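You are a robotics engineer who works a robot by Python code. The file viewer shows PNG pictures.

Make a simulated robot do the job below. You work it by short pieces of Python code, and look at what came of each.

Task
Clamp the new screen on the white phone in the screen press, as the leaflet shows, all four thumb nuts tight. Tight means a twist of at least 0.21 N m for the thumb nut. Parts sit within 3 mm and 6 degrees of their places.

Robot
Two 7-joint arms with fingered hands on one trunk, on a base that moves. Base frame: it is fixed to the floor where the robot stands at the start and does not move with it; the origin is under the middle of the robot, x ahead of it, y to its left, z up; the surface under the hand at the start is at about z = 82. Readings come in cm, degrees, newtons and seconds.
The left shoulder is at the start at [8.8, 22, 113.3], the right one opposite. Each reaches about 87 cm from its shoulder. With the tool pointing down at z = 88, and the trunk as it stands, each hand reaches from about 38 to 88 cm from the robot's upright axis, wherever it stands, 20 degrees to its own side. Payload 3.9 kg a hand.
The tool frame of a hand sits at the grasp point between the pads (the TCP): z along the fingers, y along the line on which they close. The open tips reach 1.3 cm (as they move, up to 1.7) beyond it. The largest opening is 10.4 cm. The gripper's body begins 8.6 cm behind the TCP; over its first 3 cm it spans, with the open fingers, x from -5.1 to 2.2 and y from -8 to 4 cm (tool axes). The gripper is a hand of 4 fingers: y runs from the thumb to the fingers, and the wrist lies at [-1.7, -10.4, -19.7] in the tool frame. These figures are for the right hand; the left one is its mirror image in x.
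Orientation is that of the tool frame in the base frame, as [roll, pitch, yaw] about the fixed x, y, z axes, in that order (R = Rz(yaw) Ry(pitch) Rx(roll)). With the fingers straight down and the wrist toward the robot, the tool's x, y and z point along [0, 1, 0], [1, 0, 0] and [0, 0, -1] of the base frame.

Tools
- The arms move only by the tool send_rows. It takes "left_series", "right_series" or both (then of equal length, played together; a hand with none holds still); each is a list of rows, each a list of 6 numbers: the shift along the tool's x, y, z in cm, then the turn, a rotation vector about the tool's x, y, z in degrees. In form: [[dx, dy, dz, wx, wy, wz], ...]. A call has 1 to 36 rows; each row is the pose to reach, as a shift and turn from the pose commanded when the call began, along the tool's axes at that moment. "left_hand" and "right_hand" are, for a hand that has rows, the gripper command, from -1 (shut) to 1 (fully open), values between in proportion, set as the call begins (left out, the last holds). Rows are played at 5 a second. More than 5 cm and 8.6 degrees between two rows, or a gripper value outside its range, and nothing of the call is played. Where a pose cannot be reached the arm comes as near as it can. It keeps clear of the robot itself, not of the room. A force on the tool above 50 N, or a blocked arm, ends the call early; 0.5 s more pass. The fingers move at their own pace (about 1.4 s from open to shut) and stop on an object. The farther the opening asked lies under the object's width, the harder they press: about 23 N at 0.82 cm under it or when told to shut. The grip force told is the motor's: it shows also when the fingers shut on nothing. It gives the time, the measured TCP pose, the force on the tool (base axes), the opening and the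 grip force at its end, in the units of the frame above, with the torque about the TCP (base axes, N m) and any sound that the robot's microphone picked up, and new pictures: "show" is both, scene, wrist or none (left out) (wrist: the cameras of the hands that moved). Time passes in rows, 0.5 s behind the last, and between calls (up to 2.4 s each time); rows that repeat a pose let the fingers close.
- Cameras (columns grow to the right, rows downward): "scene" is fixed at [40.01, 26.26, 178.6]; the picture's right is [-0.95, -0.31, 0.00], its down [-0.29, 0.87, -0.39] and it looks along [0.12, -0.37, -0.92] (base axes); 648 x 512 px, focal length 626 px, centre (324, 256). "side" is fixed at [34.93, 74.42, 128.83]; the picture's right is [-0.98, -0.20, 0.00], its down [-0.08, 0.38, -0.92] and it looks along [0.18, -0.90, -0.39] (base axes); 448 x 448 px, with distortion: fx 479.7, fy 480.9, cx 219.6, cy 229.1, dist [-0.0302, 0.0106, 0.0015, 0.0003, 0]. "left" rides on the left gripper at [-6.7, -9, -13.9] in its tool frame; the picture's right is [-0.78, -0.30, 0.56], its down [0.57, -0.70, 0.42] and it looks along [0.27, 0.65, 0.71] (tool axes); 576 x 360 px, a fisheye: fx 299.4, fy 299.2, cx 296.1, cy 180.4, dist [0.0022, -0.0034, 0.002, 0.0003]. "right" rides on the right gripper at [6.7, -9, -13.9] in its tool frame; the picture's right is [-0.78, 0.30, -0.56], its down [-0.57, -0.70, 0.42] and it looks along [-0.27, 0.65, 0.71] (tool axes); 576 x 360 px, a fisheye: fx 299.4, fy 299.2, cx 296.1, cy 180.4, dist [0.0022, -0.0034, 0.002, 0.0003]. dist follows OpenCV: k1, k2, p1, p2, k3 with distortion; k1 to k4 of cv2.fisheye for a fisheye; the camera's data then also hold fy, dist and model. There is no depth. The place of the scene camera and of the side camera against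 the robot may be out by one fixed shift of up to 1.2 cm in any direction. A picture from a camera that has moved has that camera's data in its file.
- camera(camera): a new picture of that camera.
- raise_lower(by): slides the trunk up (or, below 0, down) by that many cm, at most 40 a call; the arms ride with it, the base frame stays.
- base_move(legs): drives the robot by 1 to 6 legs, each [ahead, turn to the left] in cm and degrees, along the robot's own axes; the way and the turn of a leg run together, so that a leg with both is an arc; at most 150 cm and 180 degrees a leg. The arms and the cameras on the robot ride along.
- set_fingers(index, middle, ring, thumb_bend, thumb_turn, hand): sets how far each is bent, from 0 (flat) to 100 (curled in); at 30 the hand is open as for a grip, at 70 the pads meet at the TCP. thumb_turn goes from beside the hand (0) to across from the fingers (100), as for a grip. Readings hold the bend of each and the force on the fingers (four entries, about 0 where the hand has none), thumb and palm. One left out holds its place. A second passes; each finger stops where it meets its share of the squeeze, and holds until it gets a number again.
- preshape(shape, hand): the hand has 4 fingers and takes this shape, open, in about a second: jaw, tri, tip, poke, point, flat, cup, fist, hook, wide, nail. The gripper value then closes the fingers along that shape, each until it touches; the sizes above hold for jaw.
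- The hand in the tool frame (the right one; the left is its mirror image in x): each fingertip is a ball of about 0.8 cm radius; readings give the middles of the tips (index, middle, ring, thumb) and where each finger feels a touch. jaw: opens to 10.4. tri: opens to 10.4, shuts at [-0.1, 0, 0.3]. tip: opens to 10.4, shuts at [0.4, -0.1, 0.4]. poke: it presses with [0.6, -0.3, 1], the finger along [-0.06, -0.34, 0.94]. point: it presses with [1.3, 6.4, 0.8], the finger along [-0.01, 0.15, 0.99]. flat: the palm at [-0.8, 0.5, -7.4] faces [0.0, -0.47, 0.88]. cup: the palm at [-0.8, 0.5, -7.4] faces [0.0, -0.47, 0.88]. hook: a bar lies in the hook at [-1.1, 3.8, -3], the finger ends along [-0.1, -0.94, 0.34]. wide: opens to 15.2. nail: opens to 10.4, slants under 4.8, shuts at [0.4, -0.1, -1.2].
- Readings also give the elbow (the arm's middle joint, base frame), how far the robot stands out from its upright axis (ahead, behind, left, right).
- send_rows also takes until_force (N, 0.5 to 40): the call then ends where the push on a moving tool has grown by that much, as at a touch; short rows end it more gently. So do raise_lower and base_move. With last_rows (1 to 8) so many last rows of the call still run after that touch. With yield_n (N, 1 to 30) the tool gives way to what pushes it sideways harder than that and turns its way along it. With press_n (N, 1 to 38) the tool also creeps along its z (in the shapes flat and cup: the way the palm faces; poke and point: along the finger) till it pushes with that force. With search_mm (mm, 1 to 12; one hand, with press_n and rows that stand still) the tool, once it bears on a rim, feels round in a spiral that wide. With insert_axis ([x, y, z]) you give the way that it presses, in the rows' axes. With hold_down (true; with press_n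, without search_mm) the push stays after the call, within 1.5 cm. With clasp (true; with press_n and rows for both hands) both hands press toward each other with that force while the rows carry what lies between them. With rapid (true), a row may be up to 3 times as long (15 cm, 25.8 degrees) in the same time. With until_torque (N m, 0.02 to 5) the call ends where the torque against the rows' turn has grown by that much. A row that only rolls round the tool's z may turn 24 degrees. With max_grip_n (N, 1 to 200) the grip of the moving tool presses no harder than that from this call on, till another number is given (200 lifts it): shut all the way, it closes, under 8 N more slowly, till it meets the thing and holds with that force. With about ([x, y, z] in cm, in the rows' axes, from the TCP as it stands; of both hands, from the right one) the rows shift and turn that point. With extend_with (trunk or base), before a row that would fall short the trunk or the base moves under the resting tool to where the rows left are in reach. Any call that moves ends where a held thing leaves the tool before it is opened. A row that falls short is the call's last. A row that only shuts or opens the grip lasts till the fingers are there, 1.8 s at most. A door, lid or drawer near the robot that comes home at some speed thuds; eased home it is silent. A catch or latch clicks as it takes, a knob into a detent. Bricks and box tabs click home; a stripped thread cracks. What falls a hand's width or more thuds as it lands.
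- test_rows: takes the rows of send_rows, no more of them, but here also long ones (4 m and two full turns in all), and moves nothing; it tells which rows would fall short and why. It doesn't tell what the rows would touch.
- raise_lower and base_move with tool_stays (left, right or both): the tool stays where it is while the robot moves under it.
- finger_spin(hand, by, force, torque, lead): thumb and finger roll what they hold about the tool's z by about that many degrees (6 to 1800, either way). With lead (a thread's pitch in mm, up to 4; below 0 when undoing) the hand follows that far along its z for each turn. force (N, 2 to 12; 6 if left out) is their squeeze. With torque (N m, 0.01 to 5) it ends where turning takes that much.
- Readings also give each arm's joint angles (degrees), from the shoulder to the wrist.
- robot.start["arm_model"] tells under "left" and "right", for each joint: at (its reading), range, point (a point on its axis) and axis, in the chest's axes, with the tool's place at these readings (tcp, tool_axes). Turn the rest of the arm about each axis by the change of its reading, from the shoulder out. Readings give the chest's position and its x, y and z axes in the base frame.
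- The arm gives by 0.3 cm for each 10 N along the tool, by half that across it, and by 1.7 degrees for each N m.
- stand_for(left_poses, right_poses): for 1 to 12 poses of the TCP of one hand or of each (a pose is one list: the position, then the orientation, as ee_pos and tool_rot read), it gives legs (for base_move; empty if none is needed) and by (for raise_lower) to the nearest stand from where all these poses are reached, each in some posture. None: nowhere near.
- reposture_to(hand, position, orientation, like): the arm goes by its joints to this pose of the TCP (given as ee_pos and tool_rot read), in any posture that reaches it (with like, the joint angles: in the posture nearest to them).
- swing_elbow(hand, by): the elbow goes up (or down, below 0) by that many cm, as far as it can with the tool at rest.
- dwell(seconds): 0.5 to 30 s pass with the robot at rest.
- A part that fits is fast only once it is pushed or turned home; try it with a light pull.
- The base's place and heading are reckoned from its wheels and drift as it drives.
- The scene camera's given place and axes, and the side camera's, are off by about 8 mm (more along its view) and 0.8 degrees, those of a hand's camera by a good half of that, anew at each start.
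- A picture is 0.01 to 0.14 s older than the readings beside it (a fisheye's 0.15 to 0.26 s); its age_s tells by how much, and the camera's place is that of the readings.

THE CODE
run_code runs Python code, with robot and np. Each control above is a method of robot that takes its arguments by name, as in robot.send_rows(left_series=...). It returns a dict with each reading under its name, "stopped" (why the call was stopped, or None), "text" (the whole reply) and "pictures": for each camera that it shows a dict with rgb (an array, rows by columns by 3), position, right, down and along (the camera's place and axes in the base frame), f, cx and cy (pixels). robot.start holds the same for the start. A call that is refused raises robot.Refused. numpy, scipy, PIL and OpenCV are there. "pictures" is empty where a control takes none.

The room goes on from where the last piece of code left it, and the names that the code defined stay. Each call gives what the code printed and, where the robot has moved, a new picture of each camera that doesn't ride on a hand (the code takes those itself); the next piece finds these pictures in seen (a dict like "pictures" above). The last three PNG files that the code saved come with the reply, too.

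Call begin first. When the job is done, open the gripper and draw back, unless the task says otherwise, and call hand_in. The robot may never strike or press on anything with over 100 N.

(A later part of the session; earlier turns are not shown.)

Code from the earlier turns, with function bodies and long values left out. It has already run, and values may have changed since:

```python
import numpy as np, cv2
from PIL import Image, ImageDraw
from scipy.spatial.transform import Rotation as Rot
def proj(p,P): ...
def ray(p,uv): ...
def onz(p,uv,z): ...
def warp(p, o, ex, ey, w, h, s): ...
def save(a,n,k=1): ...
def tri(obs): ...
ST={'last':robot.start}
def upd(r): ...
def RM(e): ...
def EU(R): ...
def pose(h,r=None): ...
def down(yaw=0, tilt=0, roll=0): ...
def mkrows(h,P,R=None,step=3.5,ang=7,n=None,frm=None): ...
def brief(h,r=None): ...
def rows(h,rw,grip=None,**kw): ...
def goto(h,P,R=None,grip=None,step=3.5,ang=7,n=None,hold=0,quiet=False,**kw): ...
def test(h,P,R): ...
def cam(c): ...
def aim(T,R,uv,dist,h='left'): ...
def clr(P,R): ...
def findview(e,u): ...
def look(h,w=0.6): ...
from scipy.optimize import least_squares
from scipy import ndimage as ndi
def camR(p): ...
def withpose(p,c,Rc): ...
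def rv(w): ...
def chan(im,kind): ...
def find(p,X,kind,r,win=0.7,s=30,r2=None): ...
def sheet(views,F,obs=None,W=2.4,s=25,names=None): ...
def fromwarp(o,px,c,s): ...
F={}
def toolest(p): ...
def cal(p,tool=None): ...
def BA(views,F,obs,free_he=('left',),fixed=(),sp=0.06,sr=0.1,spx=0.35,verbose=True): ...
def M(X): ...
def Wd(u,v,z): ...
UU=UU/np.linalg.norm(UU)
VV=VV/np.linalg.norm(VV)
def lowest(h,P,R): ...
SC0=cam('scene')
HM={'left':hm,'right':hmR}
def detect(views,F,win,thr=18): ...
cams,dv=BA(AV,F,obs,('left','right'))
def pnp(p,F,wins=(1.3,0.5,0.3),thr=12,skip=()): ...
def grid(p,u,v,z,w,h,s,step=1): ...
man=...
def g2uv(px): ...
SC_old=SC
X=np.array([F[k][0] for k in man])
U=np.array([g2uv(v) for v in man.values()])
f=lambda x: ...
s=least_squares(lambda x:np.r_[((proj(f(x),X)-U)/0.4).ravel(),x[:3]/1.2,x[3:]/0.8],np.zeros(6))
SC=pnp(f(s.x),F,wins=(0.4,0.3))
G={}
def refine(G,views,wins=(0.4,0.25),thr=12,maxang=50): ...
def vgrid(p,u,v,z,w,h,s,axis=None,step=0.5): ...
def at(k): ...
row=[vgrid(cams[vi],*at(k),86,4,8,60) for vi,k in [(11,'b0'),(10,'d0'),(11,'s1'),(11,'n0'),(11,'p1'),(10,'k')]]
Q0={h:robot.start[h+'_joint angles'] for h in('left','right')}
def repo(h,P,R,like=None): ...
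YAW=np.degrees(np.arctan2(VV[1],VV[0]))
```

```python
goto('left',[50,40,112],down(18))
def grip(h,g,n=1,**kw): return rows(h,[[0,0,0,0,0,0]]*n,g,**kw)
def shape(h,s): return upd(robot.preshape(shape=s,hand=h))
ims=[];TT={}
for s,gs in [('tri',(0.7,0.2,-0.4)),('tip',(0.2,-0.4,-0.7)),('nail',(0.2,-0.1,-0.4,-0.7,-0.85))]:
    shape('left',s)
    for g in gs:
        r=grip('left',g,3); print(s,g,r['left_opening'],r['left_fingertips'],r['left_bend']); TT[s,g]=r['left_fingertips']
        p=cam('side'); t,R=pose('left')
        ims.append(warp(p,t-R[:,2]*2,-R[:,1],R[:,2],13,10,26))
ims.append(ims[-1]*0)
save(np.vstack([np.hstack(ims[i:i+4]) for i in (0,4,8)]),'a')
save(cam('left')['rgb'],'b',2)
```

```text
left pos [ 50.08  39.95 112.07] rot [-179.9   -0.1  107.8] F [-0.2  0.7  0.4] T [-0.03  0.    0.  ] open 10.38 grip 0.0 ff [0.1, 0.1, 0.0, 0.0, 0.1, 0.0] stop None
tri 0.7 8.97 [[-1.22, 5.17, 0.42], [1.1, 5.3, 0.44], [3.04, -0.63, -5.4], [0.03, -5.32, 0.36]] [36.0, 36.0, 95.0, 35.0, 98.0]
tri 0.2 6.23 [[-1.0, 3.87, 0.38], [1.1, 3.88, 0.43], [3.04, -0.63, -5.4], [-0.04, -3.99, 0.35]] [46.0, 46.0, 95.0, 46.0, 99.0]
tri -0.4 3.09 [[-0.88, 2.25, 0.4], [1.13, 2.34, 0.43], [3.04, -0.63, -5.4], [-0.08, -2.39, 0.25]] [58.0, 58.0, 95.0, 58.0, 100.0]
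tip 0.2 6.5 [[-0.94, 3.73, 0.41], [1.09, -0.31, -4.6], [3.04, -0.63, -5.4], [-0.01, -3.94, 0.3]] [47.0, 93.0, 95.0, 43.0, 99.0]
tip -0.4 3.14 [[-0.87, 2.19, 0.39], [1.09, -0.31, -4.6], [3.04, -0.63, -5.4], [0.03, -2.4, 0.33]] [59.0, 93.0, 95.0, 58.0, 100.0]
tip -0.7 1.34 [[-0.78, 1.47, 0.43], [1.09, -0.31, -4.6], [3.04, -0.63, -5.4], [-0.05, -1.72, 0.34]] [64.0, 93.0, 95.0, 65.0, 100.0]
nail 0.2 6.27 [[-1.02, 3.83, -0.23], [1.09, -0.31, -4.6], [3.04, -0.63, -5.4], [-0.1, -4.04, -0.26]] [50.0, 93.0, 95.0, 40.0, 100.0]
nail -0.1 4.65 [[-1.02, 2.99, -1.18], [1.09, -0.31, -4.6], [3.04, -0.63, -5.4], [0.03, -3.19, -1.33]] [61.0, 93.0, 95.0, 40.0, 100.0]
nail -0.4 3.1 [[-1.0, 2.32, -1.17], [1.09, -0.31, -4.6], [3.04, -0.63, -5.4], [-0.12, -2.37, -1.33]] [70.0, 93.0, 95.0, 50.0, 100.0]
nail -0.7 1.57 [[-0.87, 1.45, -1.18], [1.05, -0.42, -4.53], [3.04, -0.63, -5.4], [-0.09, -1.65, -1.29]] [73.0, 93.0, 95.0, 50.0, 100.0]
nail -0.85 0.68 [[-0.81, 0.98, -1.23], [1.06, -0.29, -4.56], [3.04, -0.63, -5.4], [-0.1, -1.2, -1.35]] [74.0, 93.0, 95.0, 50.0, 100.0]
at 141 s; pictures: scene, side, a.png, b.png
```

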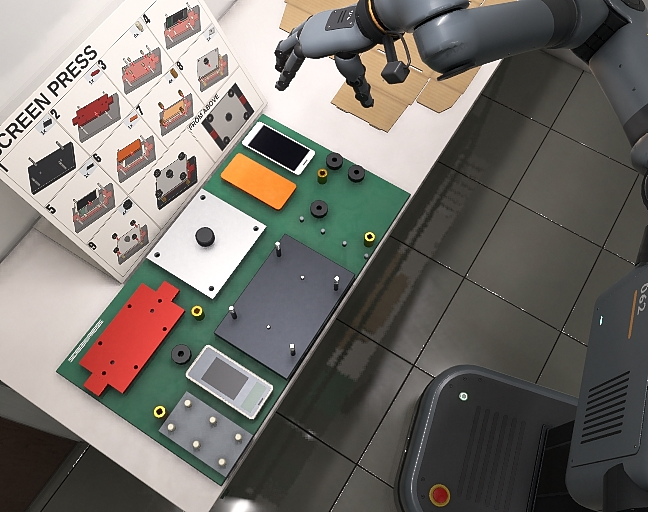

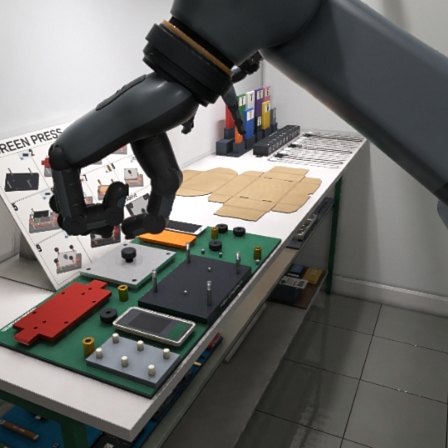

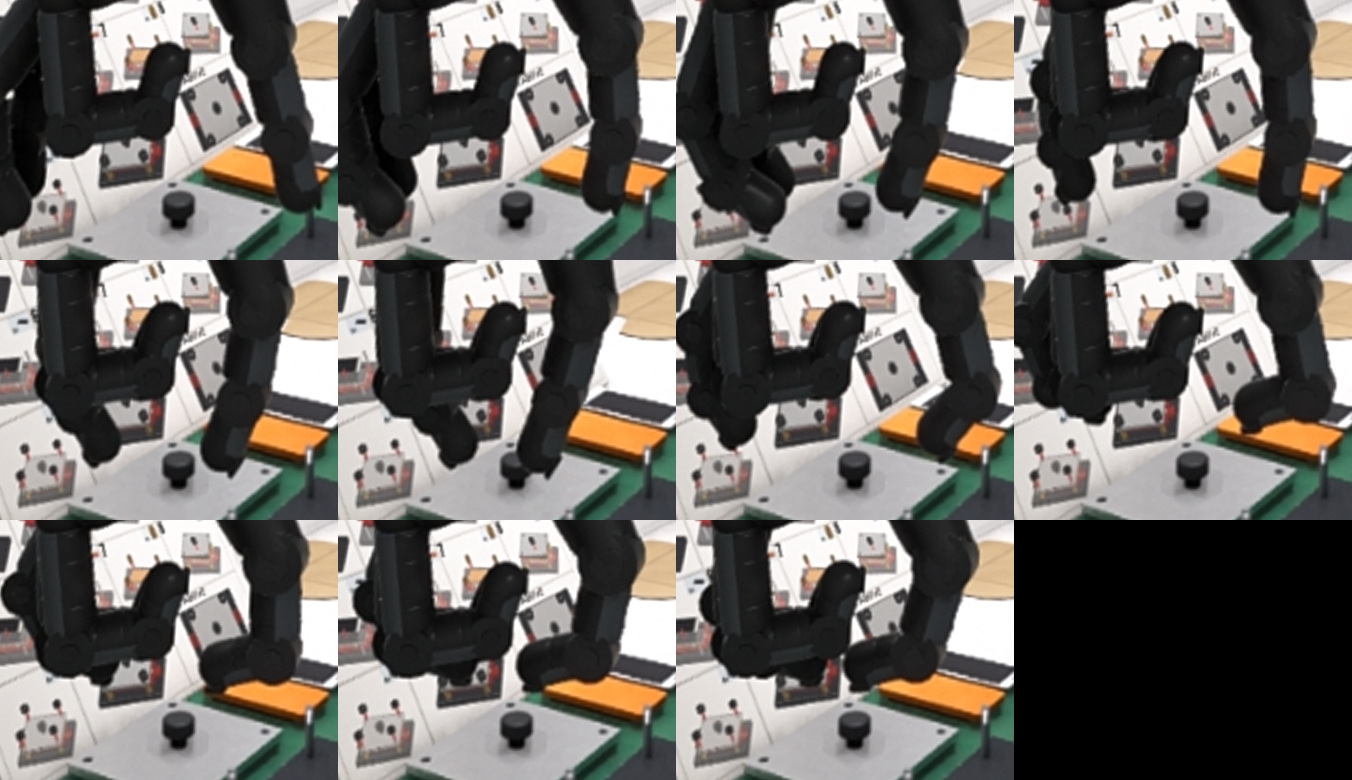

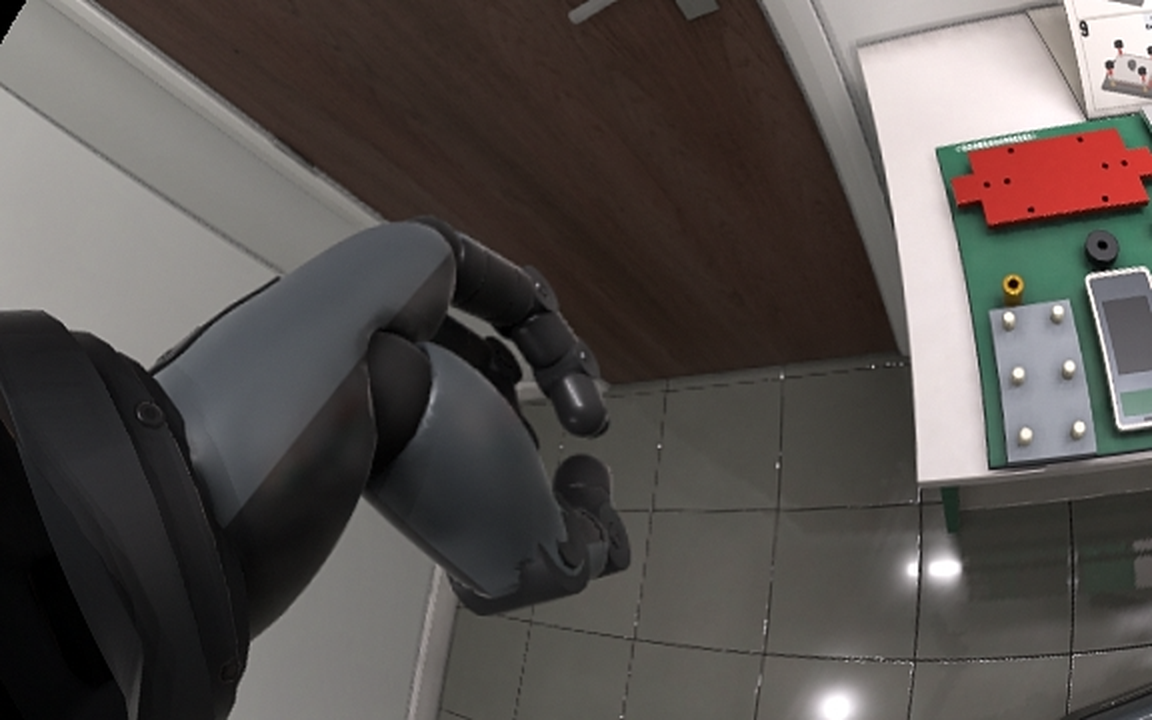

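```python
shape('left','tri')
def edge(p,A,B,z,win,chanf,sign=0,s=40):
    # offset (cm, along the normal n = left of A->B) of the strongest step across the line A-B (mat u,v) at height z
    A=np.array(A,float);B=np.array(B,float); L=np.linalg.norm(B-A); t=(B-A)/L; n=np.array([-t[1],t[0]]); c=(A+B)/2
    T=UU*t[0]+VV*t[1]; N=UU*n[0]+VV*n[1]
    uv=proj(p,np.array([Wd(*A,z),Wd(*B,z)]))
    if (uv<3).any() or (uv[:,0]>p['rgb'].shape[1]-4).any() or (uv[:,1]>p['rgb'].shape[0]-4).any(): return None
    if p.get('hand') and p.get('mask',True) and HM[p['hand']][uv[:,1].astype(int),uv[:,0].astype(int)].any(): return None
    im=chanf(warp(p,Wd(*c,z),T,N,L,2*win+0.5,s).astype(np.float32)); pr=ndi.gaussian_filter1d(np.median(im,1),2,order=1)
    g=pr*sign if sign else abs(pr); i=10+g[10:-10].argmax()
    d=0.5*(g[i-1]-g[i+1])/(g[i-1]-2*g[i]+g[i+1]-1e-9)
    off=(i+np.clip(d,-1,1)-(2*win+0.5)*s/2)/s
    return c+n*off,g[i]
def fitedge(views,A,B,z,win,chanf,sign,only=None,thr=2):
    rec=[]; ax=0 if A[0]==B[0] else 1
    for p in views:
        o=edge(p,A,B,z,win,chanf,sign)
        if o is None or o[1]<thr: continue
        c=M(p['position']); k=(c[ax]-o[0][ax])/(c[2]-z)
        if only is not None and k*only<-0.02: continue
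        rec.append((o[0][ax],k))
    rec=np.array(rec); s=least_squares(lambda x:(rec[:,0]+rec[:,1]*x[1]-x[0])/0.03,[np.median(rec[:,0]),0],loss='cauchy')
    return np.round([s.x[0],z+s.x[1],len(rec),np.median(abs(s.fun))*0.03,np.ptp(rec[:,1])],2)
gray=lambda im:im.mean(-1); redc=lambda im:im[...,0]
AC=cams+[SC]
print('screen black near',fitedge(AC,(21.5,10.1),(24.7,10.1),84.2,0.6,gray,-1))
print('screen black far',fitedge(AC,(21.5,19.7),(24.7,19.7),84.2,0.6,gray,1))
print('screen left',fitedge(AC,(20.25,11),(20.25,19),84.2,0.5,redc,-1))
print('screen right',fitedge(AC,(26,11),(26,19),84.2,0.5,redc,1))
print('pad near',fitedge(AC,(14,8.1),(17.5,8.1),84.4,0.5,redc,1))
print('pad far',fitedge(AC,(14,20.4),(17.5,20.4),84.4,0.5,redc,-1))
print('pad left',fitedge(AC,(12.8,10),(12.8,19),84.4,0.5,redc,-1))
print('pad right',fitedge(AC,(18.6,10),(18.6,19),84.4,0.4,redc,1))
print('battery near',fitedge(AC,(-16.2,-3.5),(-13.3,-3.5),84.5,0.5,gray,-1,thr=0.7))
print('battery far',fitedge(AC,(-16.2,2.4),(-13.3,2.4),84.5,0.5,gray,1,thr=0.7))
print('battery left',fitedge(AC,(-16.7,-3),(-16.7,2),84.5,0.35,gray,1,thr=0.7))
print('battery right',fitedge(AC,(-12.8,-3),(-12.8,2),84.5,0.35,gray,-1,thr=0.7))
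print('red near',fitedge(AC,(-23,10.85),(-11,10.85),84.45,0.3,redc,1))
print('red far',fitedge(AC,(-23,19.3),(-11,19.3),84.45,0.3,redc,-1))
a=vgrid(cams[11],-17,10.85,84,20,3,60,UU); b=vgrid(cams[10],1.9,8.25,84,20,3,60,UU); c=vgrid(cams[10],15,8.1,84,20,3,60,UU); d=vgrid(cams[13],-17,-7.6,84,20,3,60,UU); e=vgrid(cams[14],-17.7,-1,84,20,3,60,-VV)
save(np.vstack([a,b,c,d,e]),'a')
```

```text
screen black near [10.29 83.88 10.    0.01  0.64]
screen black far [20.05 83.82 14.    0.02  1.47]
screen left [20.5  83.8  14.    0.02  1.98]
screen right [26.16 83.92  7.    0.01  1.04]
pad near [ 8.12 84.31 16.    0.01  0.64]
pad far [20.42 84.4  18.    0.02  0.74]
pad left [12.9  84.41 21.    0.02  2.03]
pad right [18.59 84.46 16.    0.01  2.03]
battery near [-3.56 84.27 11.    0.01  0.85]
battery far [ 2.43 84.29 17.    0.01  1.03]
battery left [-16.77  84.33  12.     0.01   1.6 ]
battery right [-12.77  84.29  14.     0.01   1.59]
red near [10.89 84.43 14.    0.01  1.15]
red far [19.23 84.65 14.    0.03  0.85]
at 142 s; pictures: scene, side, a.png
```

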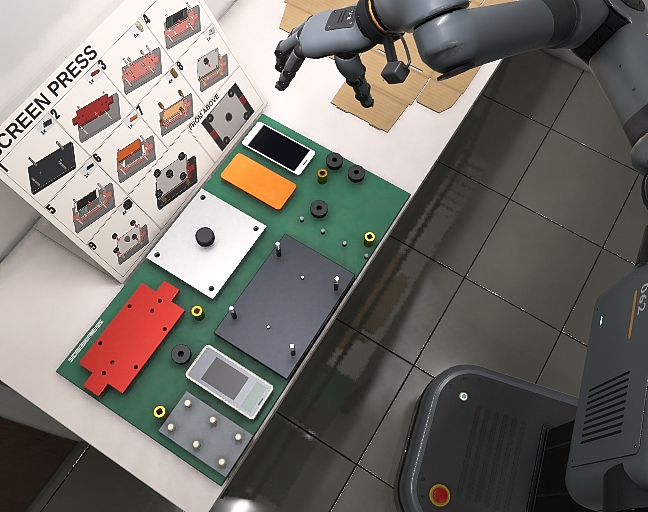

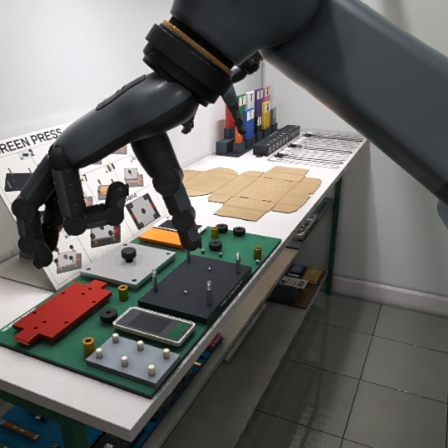

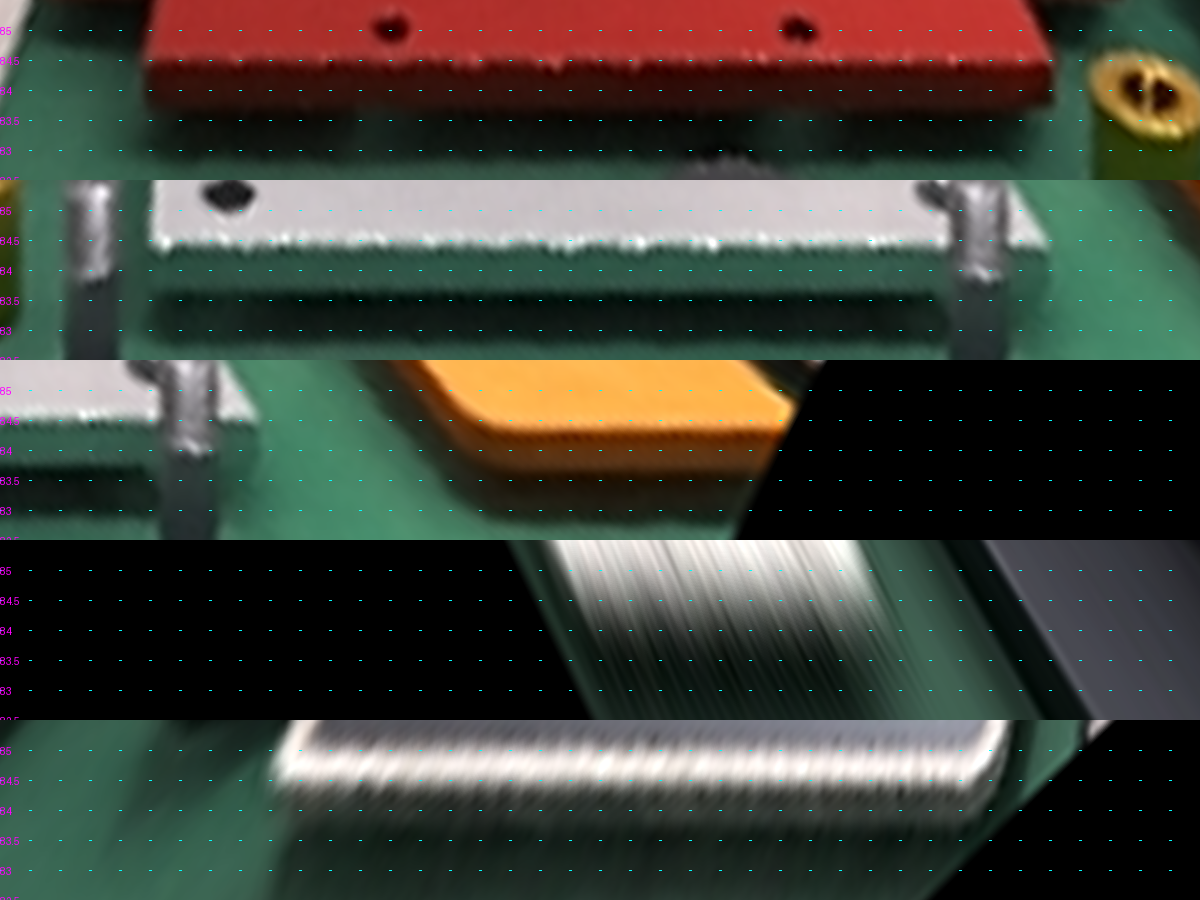

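```python
lib5=r'''
def D(yaw=0,tilt=0,roll=0): return down(YAW+yaw,tilt,roll)
BM=np.stack([UU,VV,[0,0,1.]],1)   # mat axes in the base frame
def matyaw(R): y=BM.T@R[:,1]; return np.degrees(np.arctan2(-y[0],y[1]))
def tiltof(R): z=BM.T@R[:,2]; return np.degrees(z[:2])
def st(h,r=None):
    r=r or ST['last']; t,R=pose(h,r)
    f=r.get(h+'_mean force',r[h+'_ft_force'])
    print(h,'uvz',M(t),'yaw %.1f'%matyaw(R),'tilt',tiltof(R),'F',BM.T@np.array(f),'T',BM.T@np.array(r[h+'_torque']),'open',r[h+'_opening'],'grip',r[h+'_gripper_force'],r[h+'_finger forces'],'stop',r.get('stopped'))
def go(h,u,v,z,R=None,say=True,**kw):
    r=goto(h,Wd(u,v,z),R,quiet=True,**kw)
    if say and not r['stopped']: st(h)
    return r
def rel(h,d,w=(0,0,0),n=None,hold=0,grip=None,step=1.0,say=True,R=None,**kw):
    # shift d (cm) and turn w (deg) in mat axes
    R=pose(h)[1] if R is None else R
    x=np.r_[R.T@BM@np.array(d,float),R.T@BM@np.array(w,float)]
    if n is None: n=int(max(1,np.ceil(np.linalg.norm(d)/step),np.ceil(np.linalg.norm(w)/6)))
    rw=[[float(a) for a in x*(i+1)/n] for i in range(n)]
    r=rows(h,rw+[rw[-1]]*hold,grip,**kw)
    if say or r['stopped']: st(h)
    return r
def tips(h,T=None):
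    t,R=T or pose(h); return M(t+np.array(ST['last'][h+'_fingertips'])@R.T)
def snap(h,SF=None,skip=(),say=True,wins=(0.4,0.25),thr=18):
    # picture of a hand camera, its pose refined on the parts that lie still
    p=look(h,0.5); t,R=toolest(p); q=cal(p); SF=STAT if SF is None else SF
    SF={k:SF[k] for k in SF if k not in skip}; x=np.zeros(6); n=0; e=[0]
    for w in wins:
        ob={k:uv for (v,k),uv in detect([q],SF,w,thr).items() if -ray(q,uv)[2]>(0.72 if k[0] in 'bpsd' else 0.45)}
        if not ob: break
        X=np.array([SF[k][0] for k in ob]); U=np.array(list(ob.values()))
        f=lambda x:cal(p,(t+x[:3],R@rv(x[3:])))
        def res(x):
            e=(proj(f(x),X)-U)/0.3; m=np.linalg.norm(e,axis=1,keepdims=True)+1e-9
            return np.r_[(e*np.sqrt(np.log1p(m**2))/m).ravel(),x[:3]/0.08,x[3:]/0.12]
        x=least_squares(res,x).x; q=f(x); e=np.linalg.norm(proj(q,X)-U,axis=1); n=len(ob)
    q['used']=dict(zip(ob,np.round(e,1))) if n else {}
    if say: print('snap n',n,'inl',int(np.sum(np.array(e)<0.6)),'med %.2f'%np.median(e),'corr',BM.T@x[:3],'tool',M(q['T'][0]),'yaw %.2f'%matyaw(q['T'][1]),'tilt',tiltof(q['T'][1]))
    return q
def crop(p,X,w=120,h=90,k=6,marks=(),circles=()):
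    c=proj(p,X); x0=int(c[0]-w/2); y0=int(c[1]-h/2)
    im=Image.fromarray(p['rgb']).crop((x0,y0,x0+w,y0+h)).resize((w*k,h*k),Image.BICUBIC); d=ImageDraw.Draw(im)
    f=lambda P:(proj(p,P)-[x0,y0]+0.5)*k
    for m in marks:
        x,y=f(m); d.line([(x-5,y),(x+5,y)],fill=(0,255,255)); d.line([(x,y-5),(x,y+5)],fill=(0,255,255))
    for C,r,*col in circles:
        a=np.linspace(0,2*np.pi,25); P=np.asarray(C)+r*(np.cos(a)[:,None]*UU+np.sin(a)[:,None]*VV)
        for x,y in f(P): d.ellipse([x-1,y-1,x+1,y+1],fill=col[0] if col else (0,255,255))
    return np.array(im)
'''
open('lib5.py','w').write(lib5); exec(lib5)
STAT={k:v for k,v in {**F,**G}.items() if k!='k'}
for k in list(STAT):
    if k[0]=='n': del STAT[k]
RC=np.mean([M(F['r%d'%i][0]) for i in range(8)],0); print(RC)
go('left',-17,8,100,D(0),grip=0.82)
go('left',RC[0],RC[1],88,D(0))
q=snap('left'); print(q['used']); print(tips('left',q['T']))
save(q['rgb'],'a',2)
```

```text
[-17.    15.1   84.45]
left uvz [-16.9    8.02 100.07] yaw 0.1 tilt [0.3 0.1] F [ 0.27  0.17 -0.2 ] T [ 0.01 -0.01 -0.02] open 9.16 grip 0.0 [0.1, 0.0, 0.0, 0.0, 0.0, 0.1] stop None
left uvz [-17.11  15.    88.04] yaw 0.2 tilt [0.1 0.1] F [-0.24  0.15  0.7 ] T [0.04 0.02 0.03] open 9.16 grip 0.0 [0.0, 0.0, 0.0, 0.0, 0.0, 0.1] stop None
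snap n 8 inl 7 med 0.25 corr [0.   0.06 0.06] tool [-17.05  15.14  88.04] yaw 0.08 tilt [0.07 0.07]
{'r1': np.float64(0.2), 'r4': np.float64(0.2), 'r5': np.float64(0.0), 'r7': np.float64(0.4), 't0': np.float64(0.3), 't2': np.float64(0.2), 't3': np.float64(0.4), 's1': np.float64(0.6)}
[[-15.86  20.7   87.63]
 [-18.13  20.67  87.72]
 [-20.1   14.5   93.43]
 [-17.14   9.53  87.84]]
at 148 s; pictures: scene, side, a.png
```

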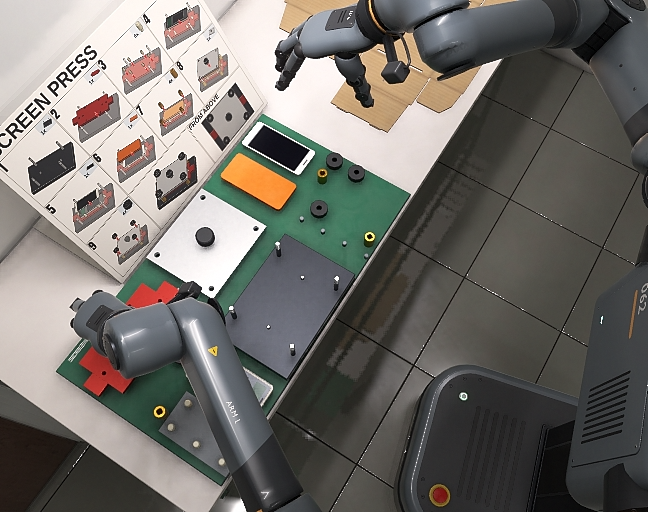

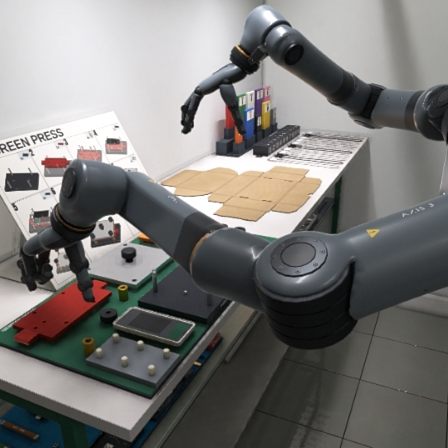

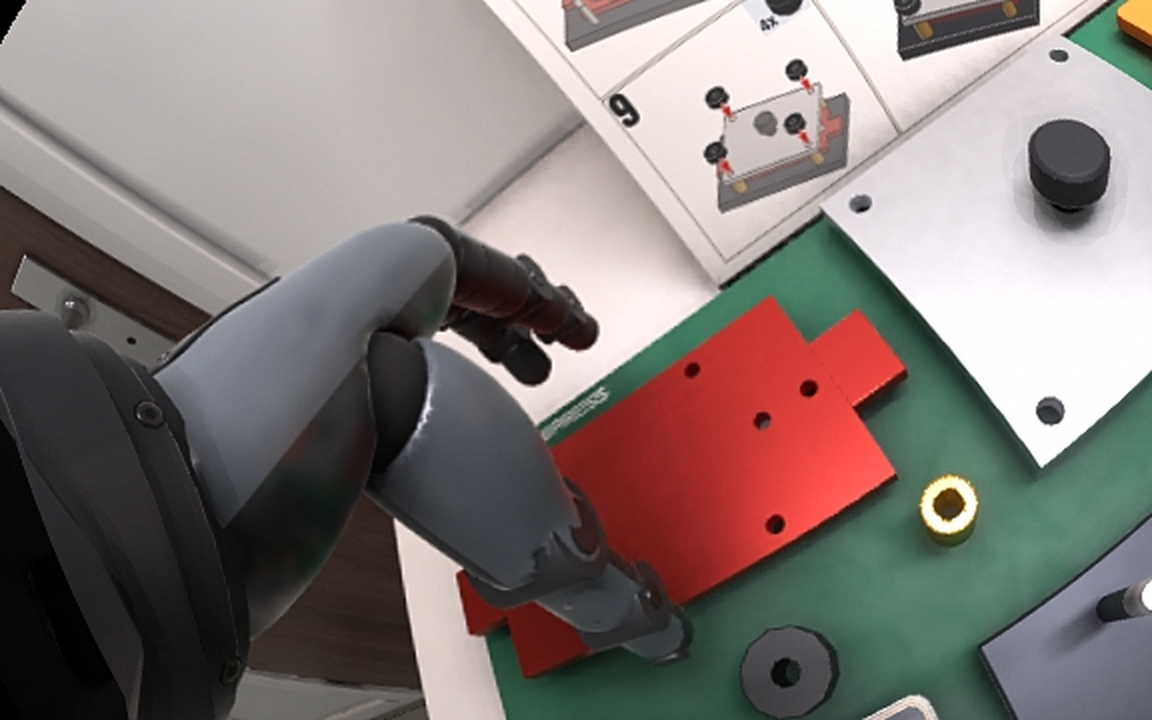

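```python
tm=M(q['T'][0])
rel('left',[RC[0]-tm[0],RC[1]-tm[1],84.52-tm[2]],step=0.6,until_force=5)
print(tips('left'))
r=grip('left',-1,8,max_grip_n=14); st('left'); print(tips('left')); print(r['text'][:1500])
```

```text
left uvz [-16.98  15.06  84.48] yaw 0.2 tilt [0.1 0.1] F [-0.04  0.61 -0.3 ] T [-0.03 -0.02  0.  ] open 9.16 grip 0.1 [0.0, 0.0, 0.1, 0.0, 0.0, 0.1] stop None
[[-15.79  20.63  84.08]
 [-18.06  20.59  84.17]
 [-20.02  14.41  89.87]
 [-17.06   9.45  84.28]]
left uvz [-16.97  15.08  84.5 ] yaw 0.2 tilt [-0.   0.1] F [ 0.24  0.66 -0.14] T [-0.04  0.    0.03] open 7.99 grip 14.2 [7.5, 7.2, 0.1, 0.0, 13.5, 0.0] stop None
[[-15.87  19.9   84.04]
 [-18.07  19.86  84.05]
 [-19.99  14.51  90.83]
 [-16.87  10.37  84.15]]
clock: 152.5
left_ee_pos: [74.65, 9.95, 84.5]
left_tool_rot: [179.9, 0.0, 76.6]
left_ft_force: [1.0, -0.4, 0.0]
left_mean force: [0.58, -0.39, -0.14]
left_torque: [0.01, 0.04, 0.03]
left_opening: 7.99
left_gripper_force: 14.2
left_shape: tri
left_bend: [39.0, 39.0, 100.0, 41.0, 99.0]
left_finger forces: [7.5, 7.2, 0.1, 0.0, 13.5, 0.0]
left_fingertips: [[-1.12, 4.81, 0.47], [1.08, 4.78, 0.46], [3.02, -0.55, -6.33], [-0.08, -4.72, 0.34]]
left_touch: [[-1.08, 4.3, 0.32], [1.09, 4.37, 0.37], -, [-0.05, -4.12, 0.3]]
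left_joint angles: [59.7, 33.4, -55.0, 71.2, 45.8, -58.5, 35.6]
left_elbow: [34.3, 31.11, 103.25]
right_ee_pos: [56.14, -26.16, 107.93]
right_tool_rot: [179.8, -0.2, 90.0]
right_ft_force: [-0.1, 0.5, 0.0]
right_mean force: [0.09, -0.02, 0.0]
right_torque: [0.0, 0.02, 0.01]
right_opening: 10.36
right_gripper_force: 0.0
right_shape: jaw
right_bend: [30.0, 30.0, 30.0, 30.0, 98.0]
right_finger forces: [0.0, 0.1, 0.1, 0.1, 0.1, 0.0]
right_fingertips: [[1.22, 5.87, 0.42], [-1.07, 5.99, 0.41], [-3.52, 6.0, -0.02], [-0.07, -6.02, 0.15]]
right_joint angles: [43.2, 73.1, -17.4, 123.5, 66.4, -91.2, 49.0]
right_elbow: [22.07, -47.56, 110.08]
left joints allow a turn about the tool's z of: [50.0, -70.0]
trunk travel left (down, up): [-58.1, 35.9]
robot x, y, heading: [0.06, 0.04, 0.1]
stands out: [82.4, 23.5, 39.0, 55.3]
chest position: [-0.01, -0.07, 112.87]
chest axes: [[1.0, 0.0, -0.0003], [0.0, 1.0, 0.0002], [0.0003, -0.0002, 1.0]]
at 153 s; pictures: scene, side
```

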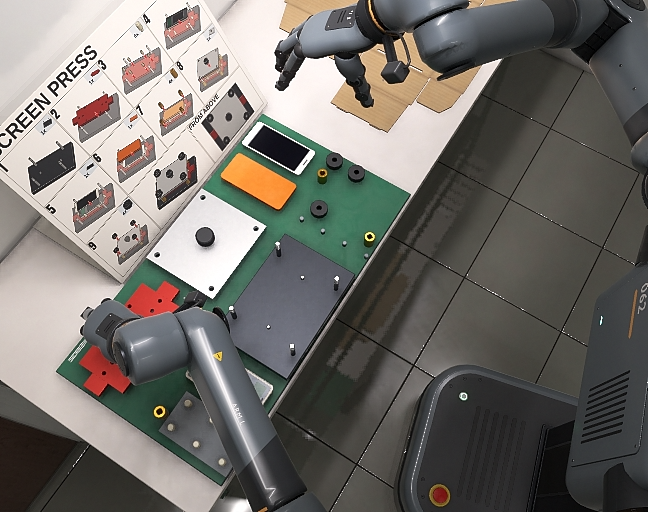

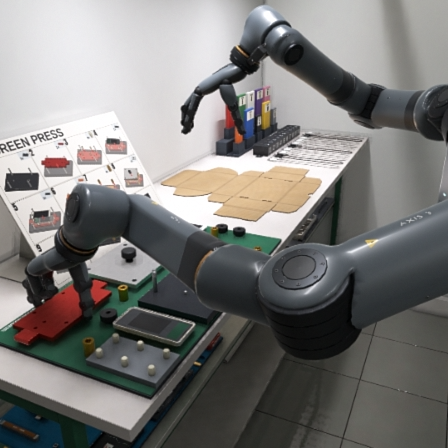

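```python
RM_={k:M(F[k][0])-RC for k in F if k[0]=='r'}
RMOD={'r0':(-3.5,3.43),'r1':(3.5,3.43),'r2':(-6.74,0),'r3':(-4.8,0),'r4':(4.8,0),'r5':(6.74,0),'r6':(-3.5,-3.43),'r7':(3.5,-3.43)}
for k in RMOD: del STAT[k]
qg=snap('left'); Tg=qg['T']
def inhand(T,c,Ro=None):
    t,R=T; return R.T@(Wd(*c)-t), R.T@(BM if Ro is None else Ro)
OBJ=inhand(Tg,RC)
def objpose(T,OBJ): t,R=T; return t+R@OBJ[0],R@OBJ[1]
def fitobj(q,OBJ,MOD,kind,r,wins=(0.5,0.25),sp=(0.3,0.3,0.15),sr=(2,2,2),thr=18,say=True):
    c0,R0=objpose(q['T'],OBJ); x=np.zeros(6)
    f=lambda x:(c0+R0@x[:3],R0@rv(x[3:]))
    pt=lambda c,R,k:c+R@np.r_[MOD[k],0][:3]
    for w in wins:
        c,R=f(x); ob={k:uv for (v,k),uv in detect([q],{k:[pt(c,R,k),kind,r] for k in MOD},w,thr).items()}
        U=np.array(list(ob.values()))
        res=lambda x:np.r_[((proj(q,np.array([pt(*f(x),k) for k in ob]))-U)/0.25).ravel(),x/np.r_[sp,sr]]
        s=least_squares(res,x,loss='soft_l1'); x=s.x
    c,R=f(x); t,Rt=q['T']
    if say: print('obj',list(ob),'res',(abs(s.fun[:-6]).max()*0.25).round(2),'d',x,'centre',M(c),'rot',Rot.from_matrix(BM.T@R).as_rotvec(degrees=True))
    return Rt.T@(c-t),Rt.T@R
OBJ=fitobj(qg,OBJ,RMOD,'red',0.3)
rel('left',[0,0,2],step=0.5,hold=3)
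q=snap('left'); OBJ=fitobj(q,OBJ,RMOD,'red',0.3)
rel('left',[0,0,6],step=1.5)
BC=np.array([0.005,-1.755])
go('left',*BC,92.3,D(0),step=2)
q=snap('left'); OBJ=fitobj(q,OBJ,RMOD,'red',0.3); print(q['used'])
save(q['rgb'],'a',2)
```

```text
snap n 3 inl 2 med 0.14 corr [ 0.03  0.   -0.03] tool [-16.98  15.1   84.48] yaw 0.08 tilt [0.   0.01]
obj ['r1', 'r4', 'r5', 'r7'] res 0.17 d [ 0.03  0.05 -0.04  0.33 -0.07 -0.08] centre [-16.97  15.14  84.42] rot [ 0.33 -0.07 -0.08]
left uvz [-17.09  14.96  86.56] yaw 0.1 tilt [ 0.  -0.1] F [-0.16  0.   -2.73] T [-0.01  0.03  0.02] open 7.96 grip 14.0 [7.0, 6.9, 0.0, 0.0, 13.7, 0.1] stop None
snap n 4 inl 4 med 0.36 corr [0.07 0.06 0.  ] tool [-16.96  14.97  86.5 ] yaw 0.08 tilt [ 0.01 -0.15]
obj ['r1', 'r4', 'r5', 'r7'] res 0.1 d [ 0.01  0.01 -0.08  0.28 -0.7   0.38] centre [-16.92  15.02  86.35] rot [ 0.45 -0.78  0.29]
left uvz [-17.02  15.05  92.55] yaw 0.1 tilt [ 0.  -0.1] F [ 0.53 -0.08 -2.3 ] T [0.01 0.01 0.01] open 8.16 grip 14.0 [6.9, 6.6, 0.1, 0.0, 13.5, 0.1] stop None
left uvz [ 0.01 -1.87 92.33] yaw 0.2 tilt [-0.1 -0. ] F [-0.15 -0.65 -3.4 ] T [-0.01 -0.01  0.04] open 8.05 grip 13.7 [6.8, 7.0, 0.1, 0.1, 13.8, 0.0] stop None
snap n 7 inl 6 med 0.21 corr [ 0.    0.01 -0.02] tool [ 0.03 -1.84 92.29] yaw 0.16 tilt [-0.02 -0.12]
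obj ['r1', 'r4', 'r5', 'r7'] res 0.09 d [-0.02  0.01 -0.01 -0.25 -0.16 -0.3 ] centre [ 0.05 -1.78 92.14] rot [ 0.24 -0.91  0.08]
{'g0': np.float64(0.2), 'g1': np.float64(0.1), 'g2': np.float64(0.1), 't0': np.float64(0.1), 't1': np.float64(0.3), 's3': np.float64(0.4), 'b3': np.float64(0.8)}
at 160 s; pictures: scene, side, a.png
```

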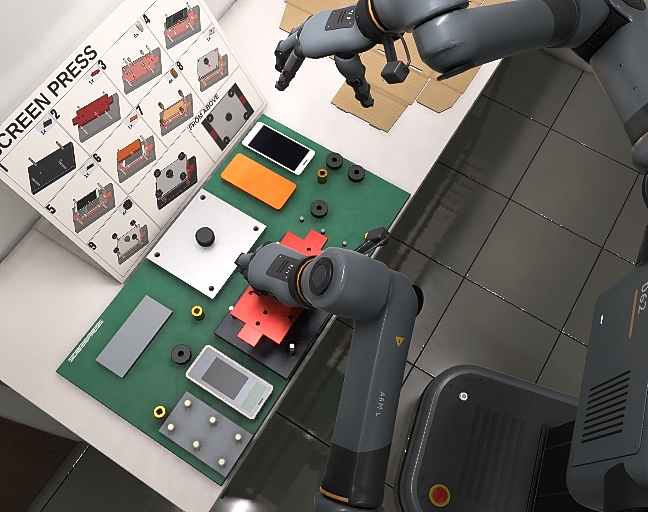

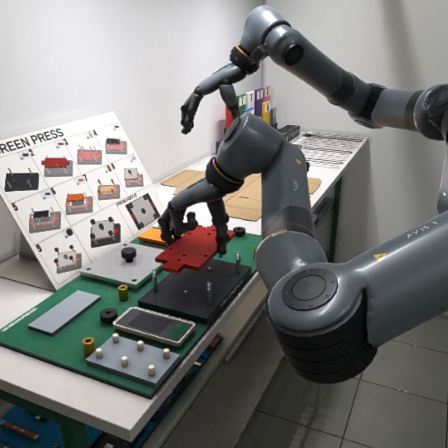

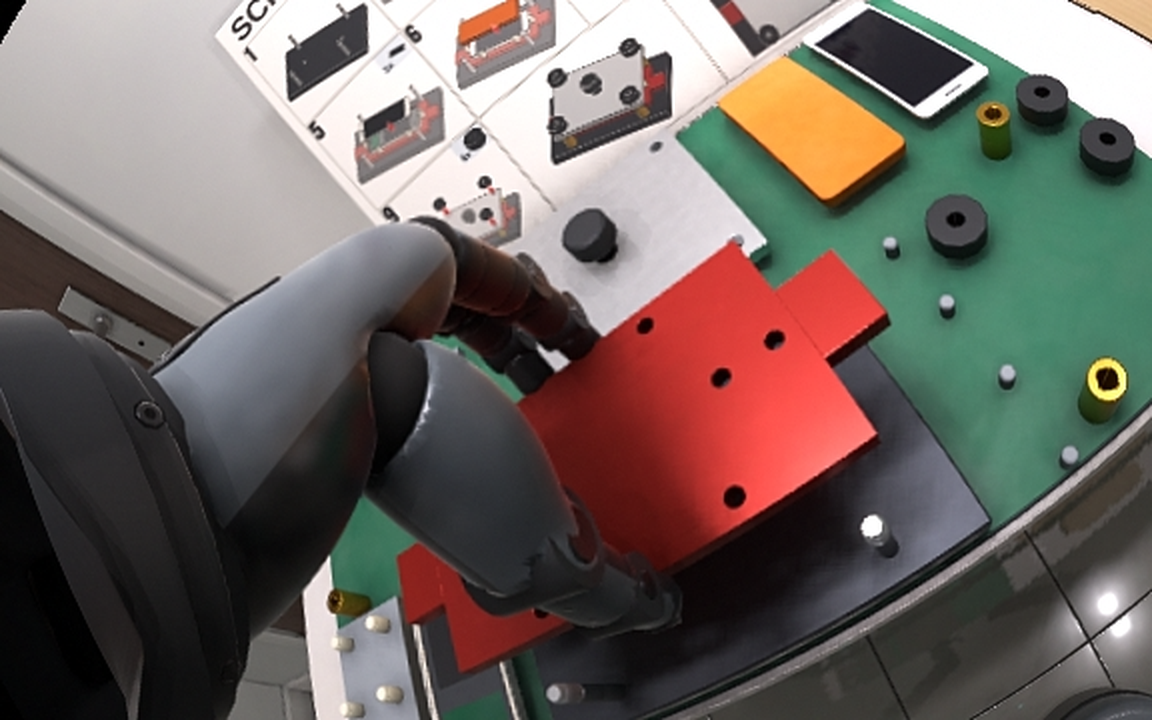

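```python
def step_to(h,q,OBJ,c,Ro=None,gain=1.0,**kw):
    # move so that the held thing comes to centre c (mat u,v,z) with axes Ro
    Ro=BM if Ro is None else Ro; t,R=q['T']
    Rn=Ro@OBJ[1].T; tn=Wd(*c)-Rn@OBJ[0]
    d=BM.T@(tn-t)*gain; w=BM.T@Rot.from_matrix(Rn@R.T).as_rotvec(degrees=True)*gain
    print('  step',d,w); return rel(h,d,w,R=R,say=False,**kw)
step_to('left',q,OBJ,[*BC,88.0],until_force=5)
q=snap('left'); OBJ=fitobj(q,OBJ,RMOD,'red',0.3,sr=(1,1,1))
step_to('left',q,OBJ,[*BC,86.2],until_force=5)
q=snap('left'); OBJ=fitobj(q,OBJ,RMOD,'red',0.3,sr=(1,1,1)); print(q['used']); st('left')
c,Ro=objpose(q['T'],OBJ)
cor=[c+Ro@np.array([a,b,0]) for a,b in [(-7.6,-4.2),(-9.8,-1.5),(-9.8,1.5),(7.6,-4.2),(7.6,4.2),(9.8,1.5),(9.8,-1.5),(-7.6,-1.5)]]
save(crop(q,c+UU*1-VV*1,w=330,h=260,k=4,marks=cor),'a')
```

```text
step [-0.04  0.02 -4.14] [-0.24  0.91 -0.08]
snap n 7 inl 6 med 0.09 corr [ 0.1  -0.04  0.01] tool [-0.02 -1.89 88.14] yaw -0.22 tilt [-1.01 -0.27]
obj ['r1', 'r4', 'r5', 'r7'] res 0.07 d [ 0.   -0.   -0.01 -0.04  0.09  0.07] centre [-0.01 -1.82 87.98] rot [ 0.04  0.16 -0.24]
  step [ 0.01  0.07 -1.78] [-0.04 -0.16  0.24]
snap n 6 inl 6 med 0.19 corr [ 0.05  0.01 -0.03] tool [-0.   -1.78 86.36] yaw 0.26 tilt [-0.99 -0.26]
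obj ['r1', 'r4', 'r5', 'r7'] res 0.08 d [ 0.   -0.    0.01 -0.01  0.03 -0.  ] centre [ 0.01 -1.72 86.21] rot [0.05 0.18 0.23]
{'g0': np.float64(0.1), 'g1': np.float64(0.1), 'g2': np.float64(0.2), 't0': np.float64(0.2), 't1': np.float64(0.3), 'b3': np.float64(0.4)}
left uvz [-0.09 -1.76 86.3 ] yaw 0.2 tilt [-0.9 -0.3] F [ 0.44 -0.15 -2.9 ] T [-0.01  0.03  0.  ] open 8.01 grip 13.9 [7.0, 6.8, 0.1, 0.0, 13.7, 0.0] stop None
at 165 s; pictures: scene, side, a.png
```

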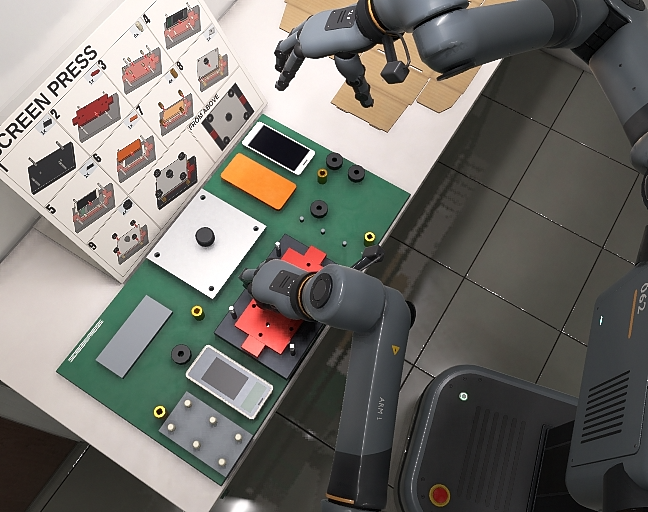

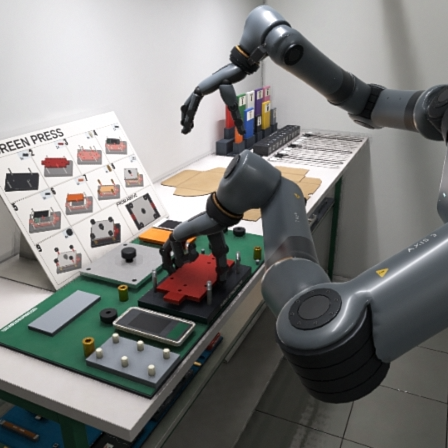

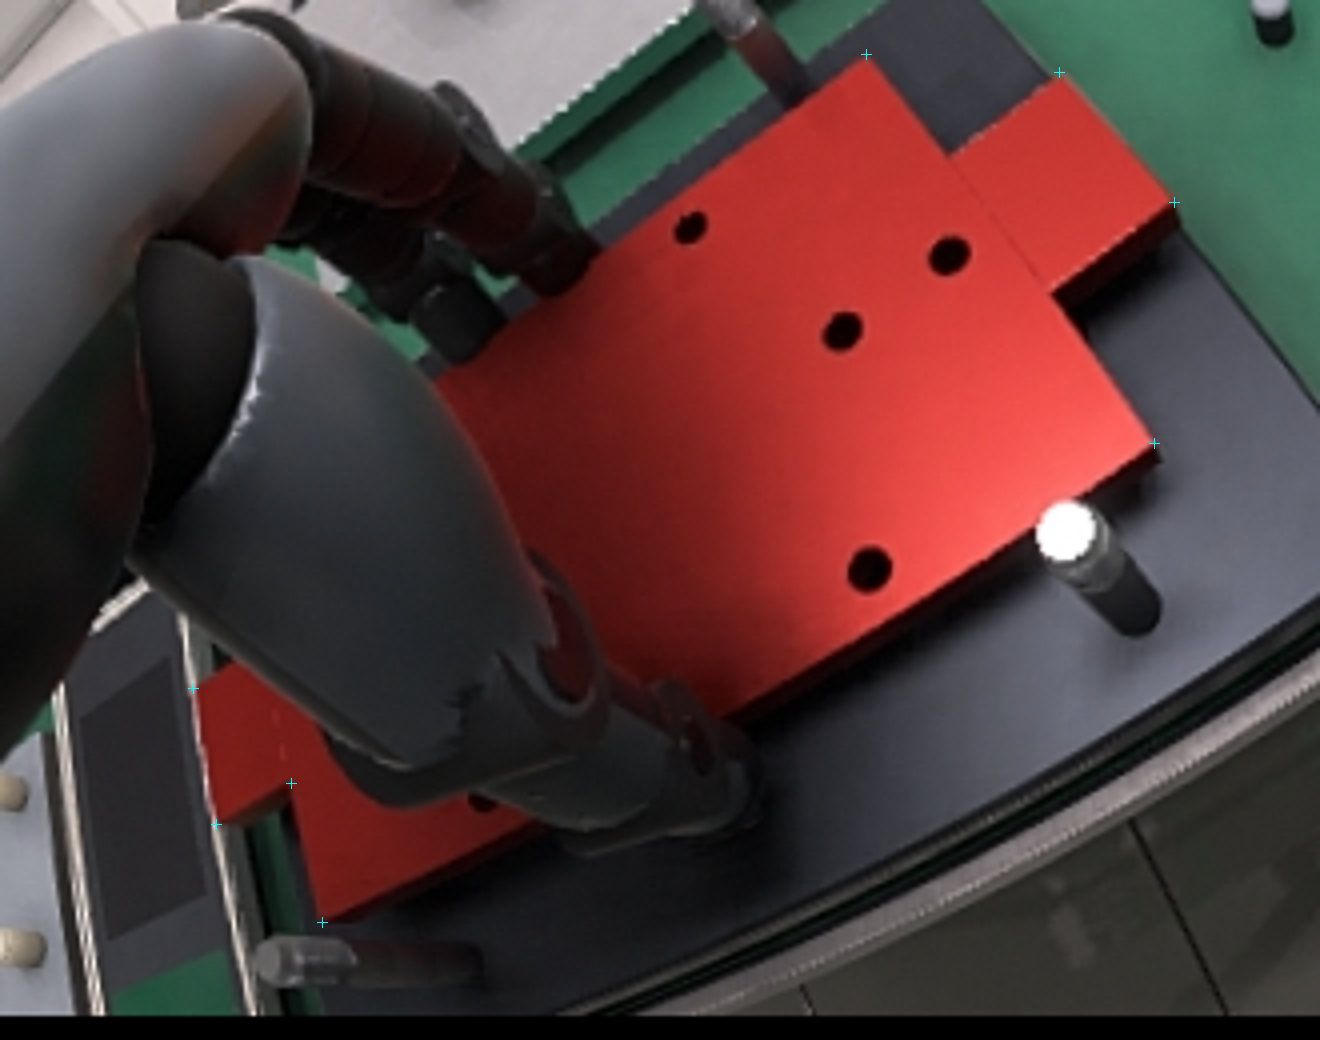

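```python
step_to('left',q,OBJ,[*BC,86.1],gain=0.7)
rel('left',[0,0,-0.95],step=0.06,until_force=4)
q=snap('left'); st('left'); OBJ2=fitobj(q,OBJ,RMOD,'red',0.3,sr=(1,1,1)); print(tips('left',q['T']),ST['last']['left_touch'])
```

```text
step [-0.   -0.03 -0.07] [-0.03 -0.13 -0.16]
left uvz [-0.03 -1.71 85.69] yaw -0.0 tilt [-0.8  0. ] F [ 0.36 -0.22 -1.6 ] T [0.08 0.03 0.  ] open 8.03 grip 14.1 [6.8, 8.3, 0.0, 0.0, 13.8, 0.0] stop stopped in row 15 (left hand): the force on the tool changed by as much as was asked; the commanded pose now lies on the row's line, as far along as the tool got
snap n 7 inl 5 med 0.20 corr [ 0.06 -0.06 -0.01] tool [ 0.03 -1.77 85.67] yaw -0.04 tilt [-0.8  -0.07]
left uvz [-0.03 -1.71 85.7 ] yaw -0.0 tilt [-0.8 -0.1] F [-0.29 -0.41 -1.8 ] T [ 0.07  0.02 -0.02] open 8.03 grip 14.0 [6.7, 8.0, 0.1, 0.0, 13.9, 0.0] stop None
obj ['r1', 'r4', 'r5', 'r7'] res 0.42 d [ 0.   -0.   -0.   -0.    0.19 -0.05] centre [ 0.04 -1.71 85.5 ] rot [ 0.22  0.18 -0.11]
[[ 1.14  3.04 85.17]
 [-1.04  2.99 85.32]
 [-2.93 -2.17 92.25]
 [ 0.04 -6.47 85.36]] [[-1.08, 4.37, 0.42], [1.12, 4.41, 0.53], None, [0.05, -4.09, 0.19]]
at 169 s; pictures: scene, side
```

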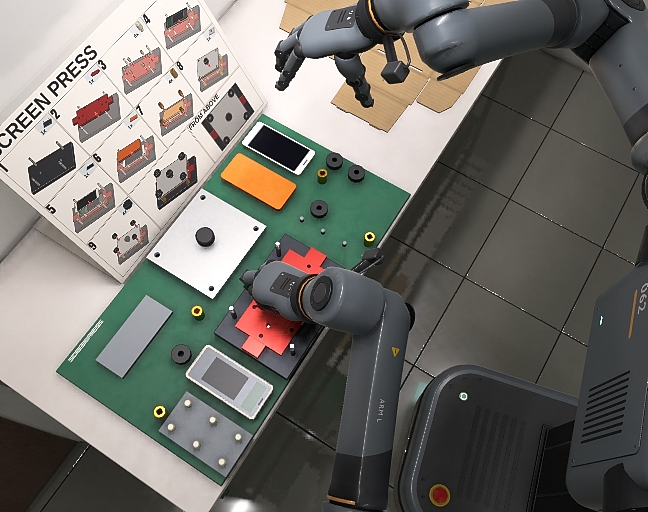

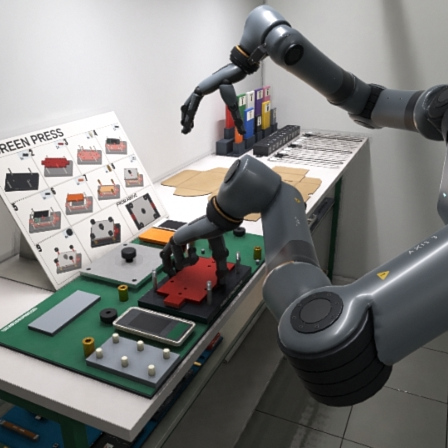

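```python
r=rel('left',[0,0,0.03],n=1,hold=5,grip=0.8)
rel('left',[0,0,7],step=1.2)
go('left',-5,0,96,D(0))
q=snap('left')
OB0=inhand(q['T'],[*BC,85.25]); ob=fitobj(q,OB0,{k:RMOD[k] for k in RMOD if k not in('r3','r4')},'red',0.3)
save(crop(q,Wd(*BC,85),w=260,h=200,k=5),'a')
```

```text
left uvz [-0.02 -1.82 85.73] yaw -0.0 tilt [-0.8 -0.1] F [-0.1   0.11  0.11] T [ 0.04  0.03 -0.03] open 9.28 grip 0.0 [0.0, 0.1, 0.0, 0.0, 0.0, 0.0] stop None
left uvz [-0.09 -1.71 92.64] yaw 0.1 tilt [-0.8 -0.2] F [ 0.05 -0.19 -0.6 ] T [-0.    0.01 -0.02] open 9.29 grip 0.0 [0.0, 0.1, 0.1, 0.0, 0.0, 0.0] stop None
left uvz [-4.96 -0.14 96.06] yaw -0.1 tilt [-0.  -0.3] F [ 0.34  0.29 -0.7 ] T [-0.03  0.    0.01] open 9.29 grip 0.1 [0.0, 0.0, 0.0, 0.0, 0.0, 0.0] stop None
snap n 14 inl 14 med 0.16 corr [-0.02 -0.01  0.02] tool [-4.92 -0.05 96.08] yaw -0.05 tilt [-0.15 -0.29]
obj ['r0', 'r1', 'r2', 'r5', 'r6', 'r7'] res 0.07 d [-0.01 -0.03  0.02  0.24 -0.07 -0.06] centre [-0.01 -1.78 85.27] rot [ 0.24 -0.07 -0.06]
at 174 s; pictures: scene, side, a.png
```

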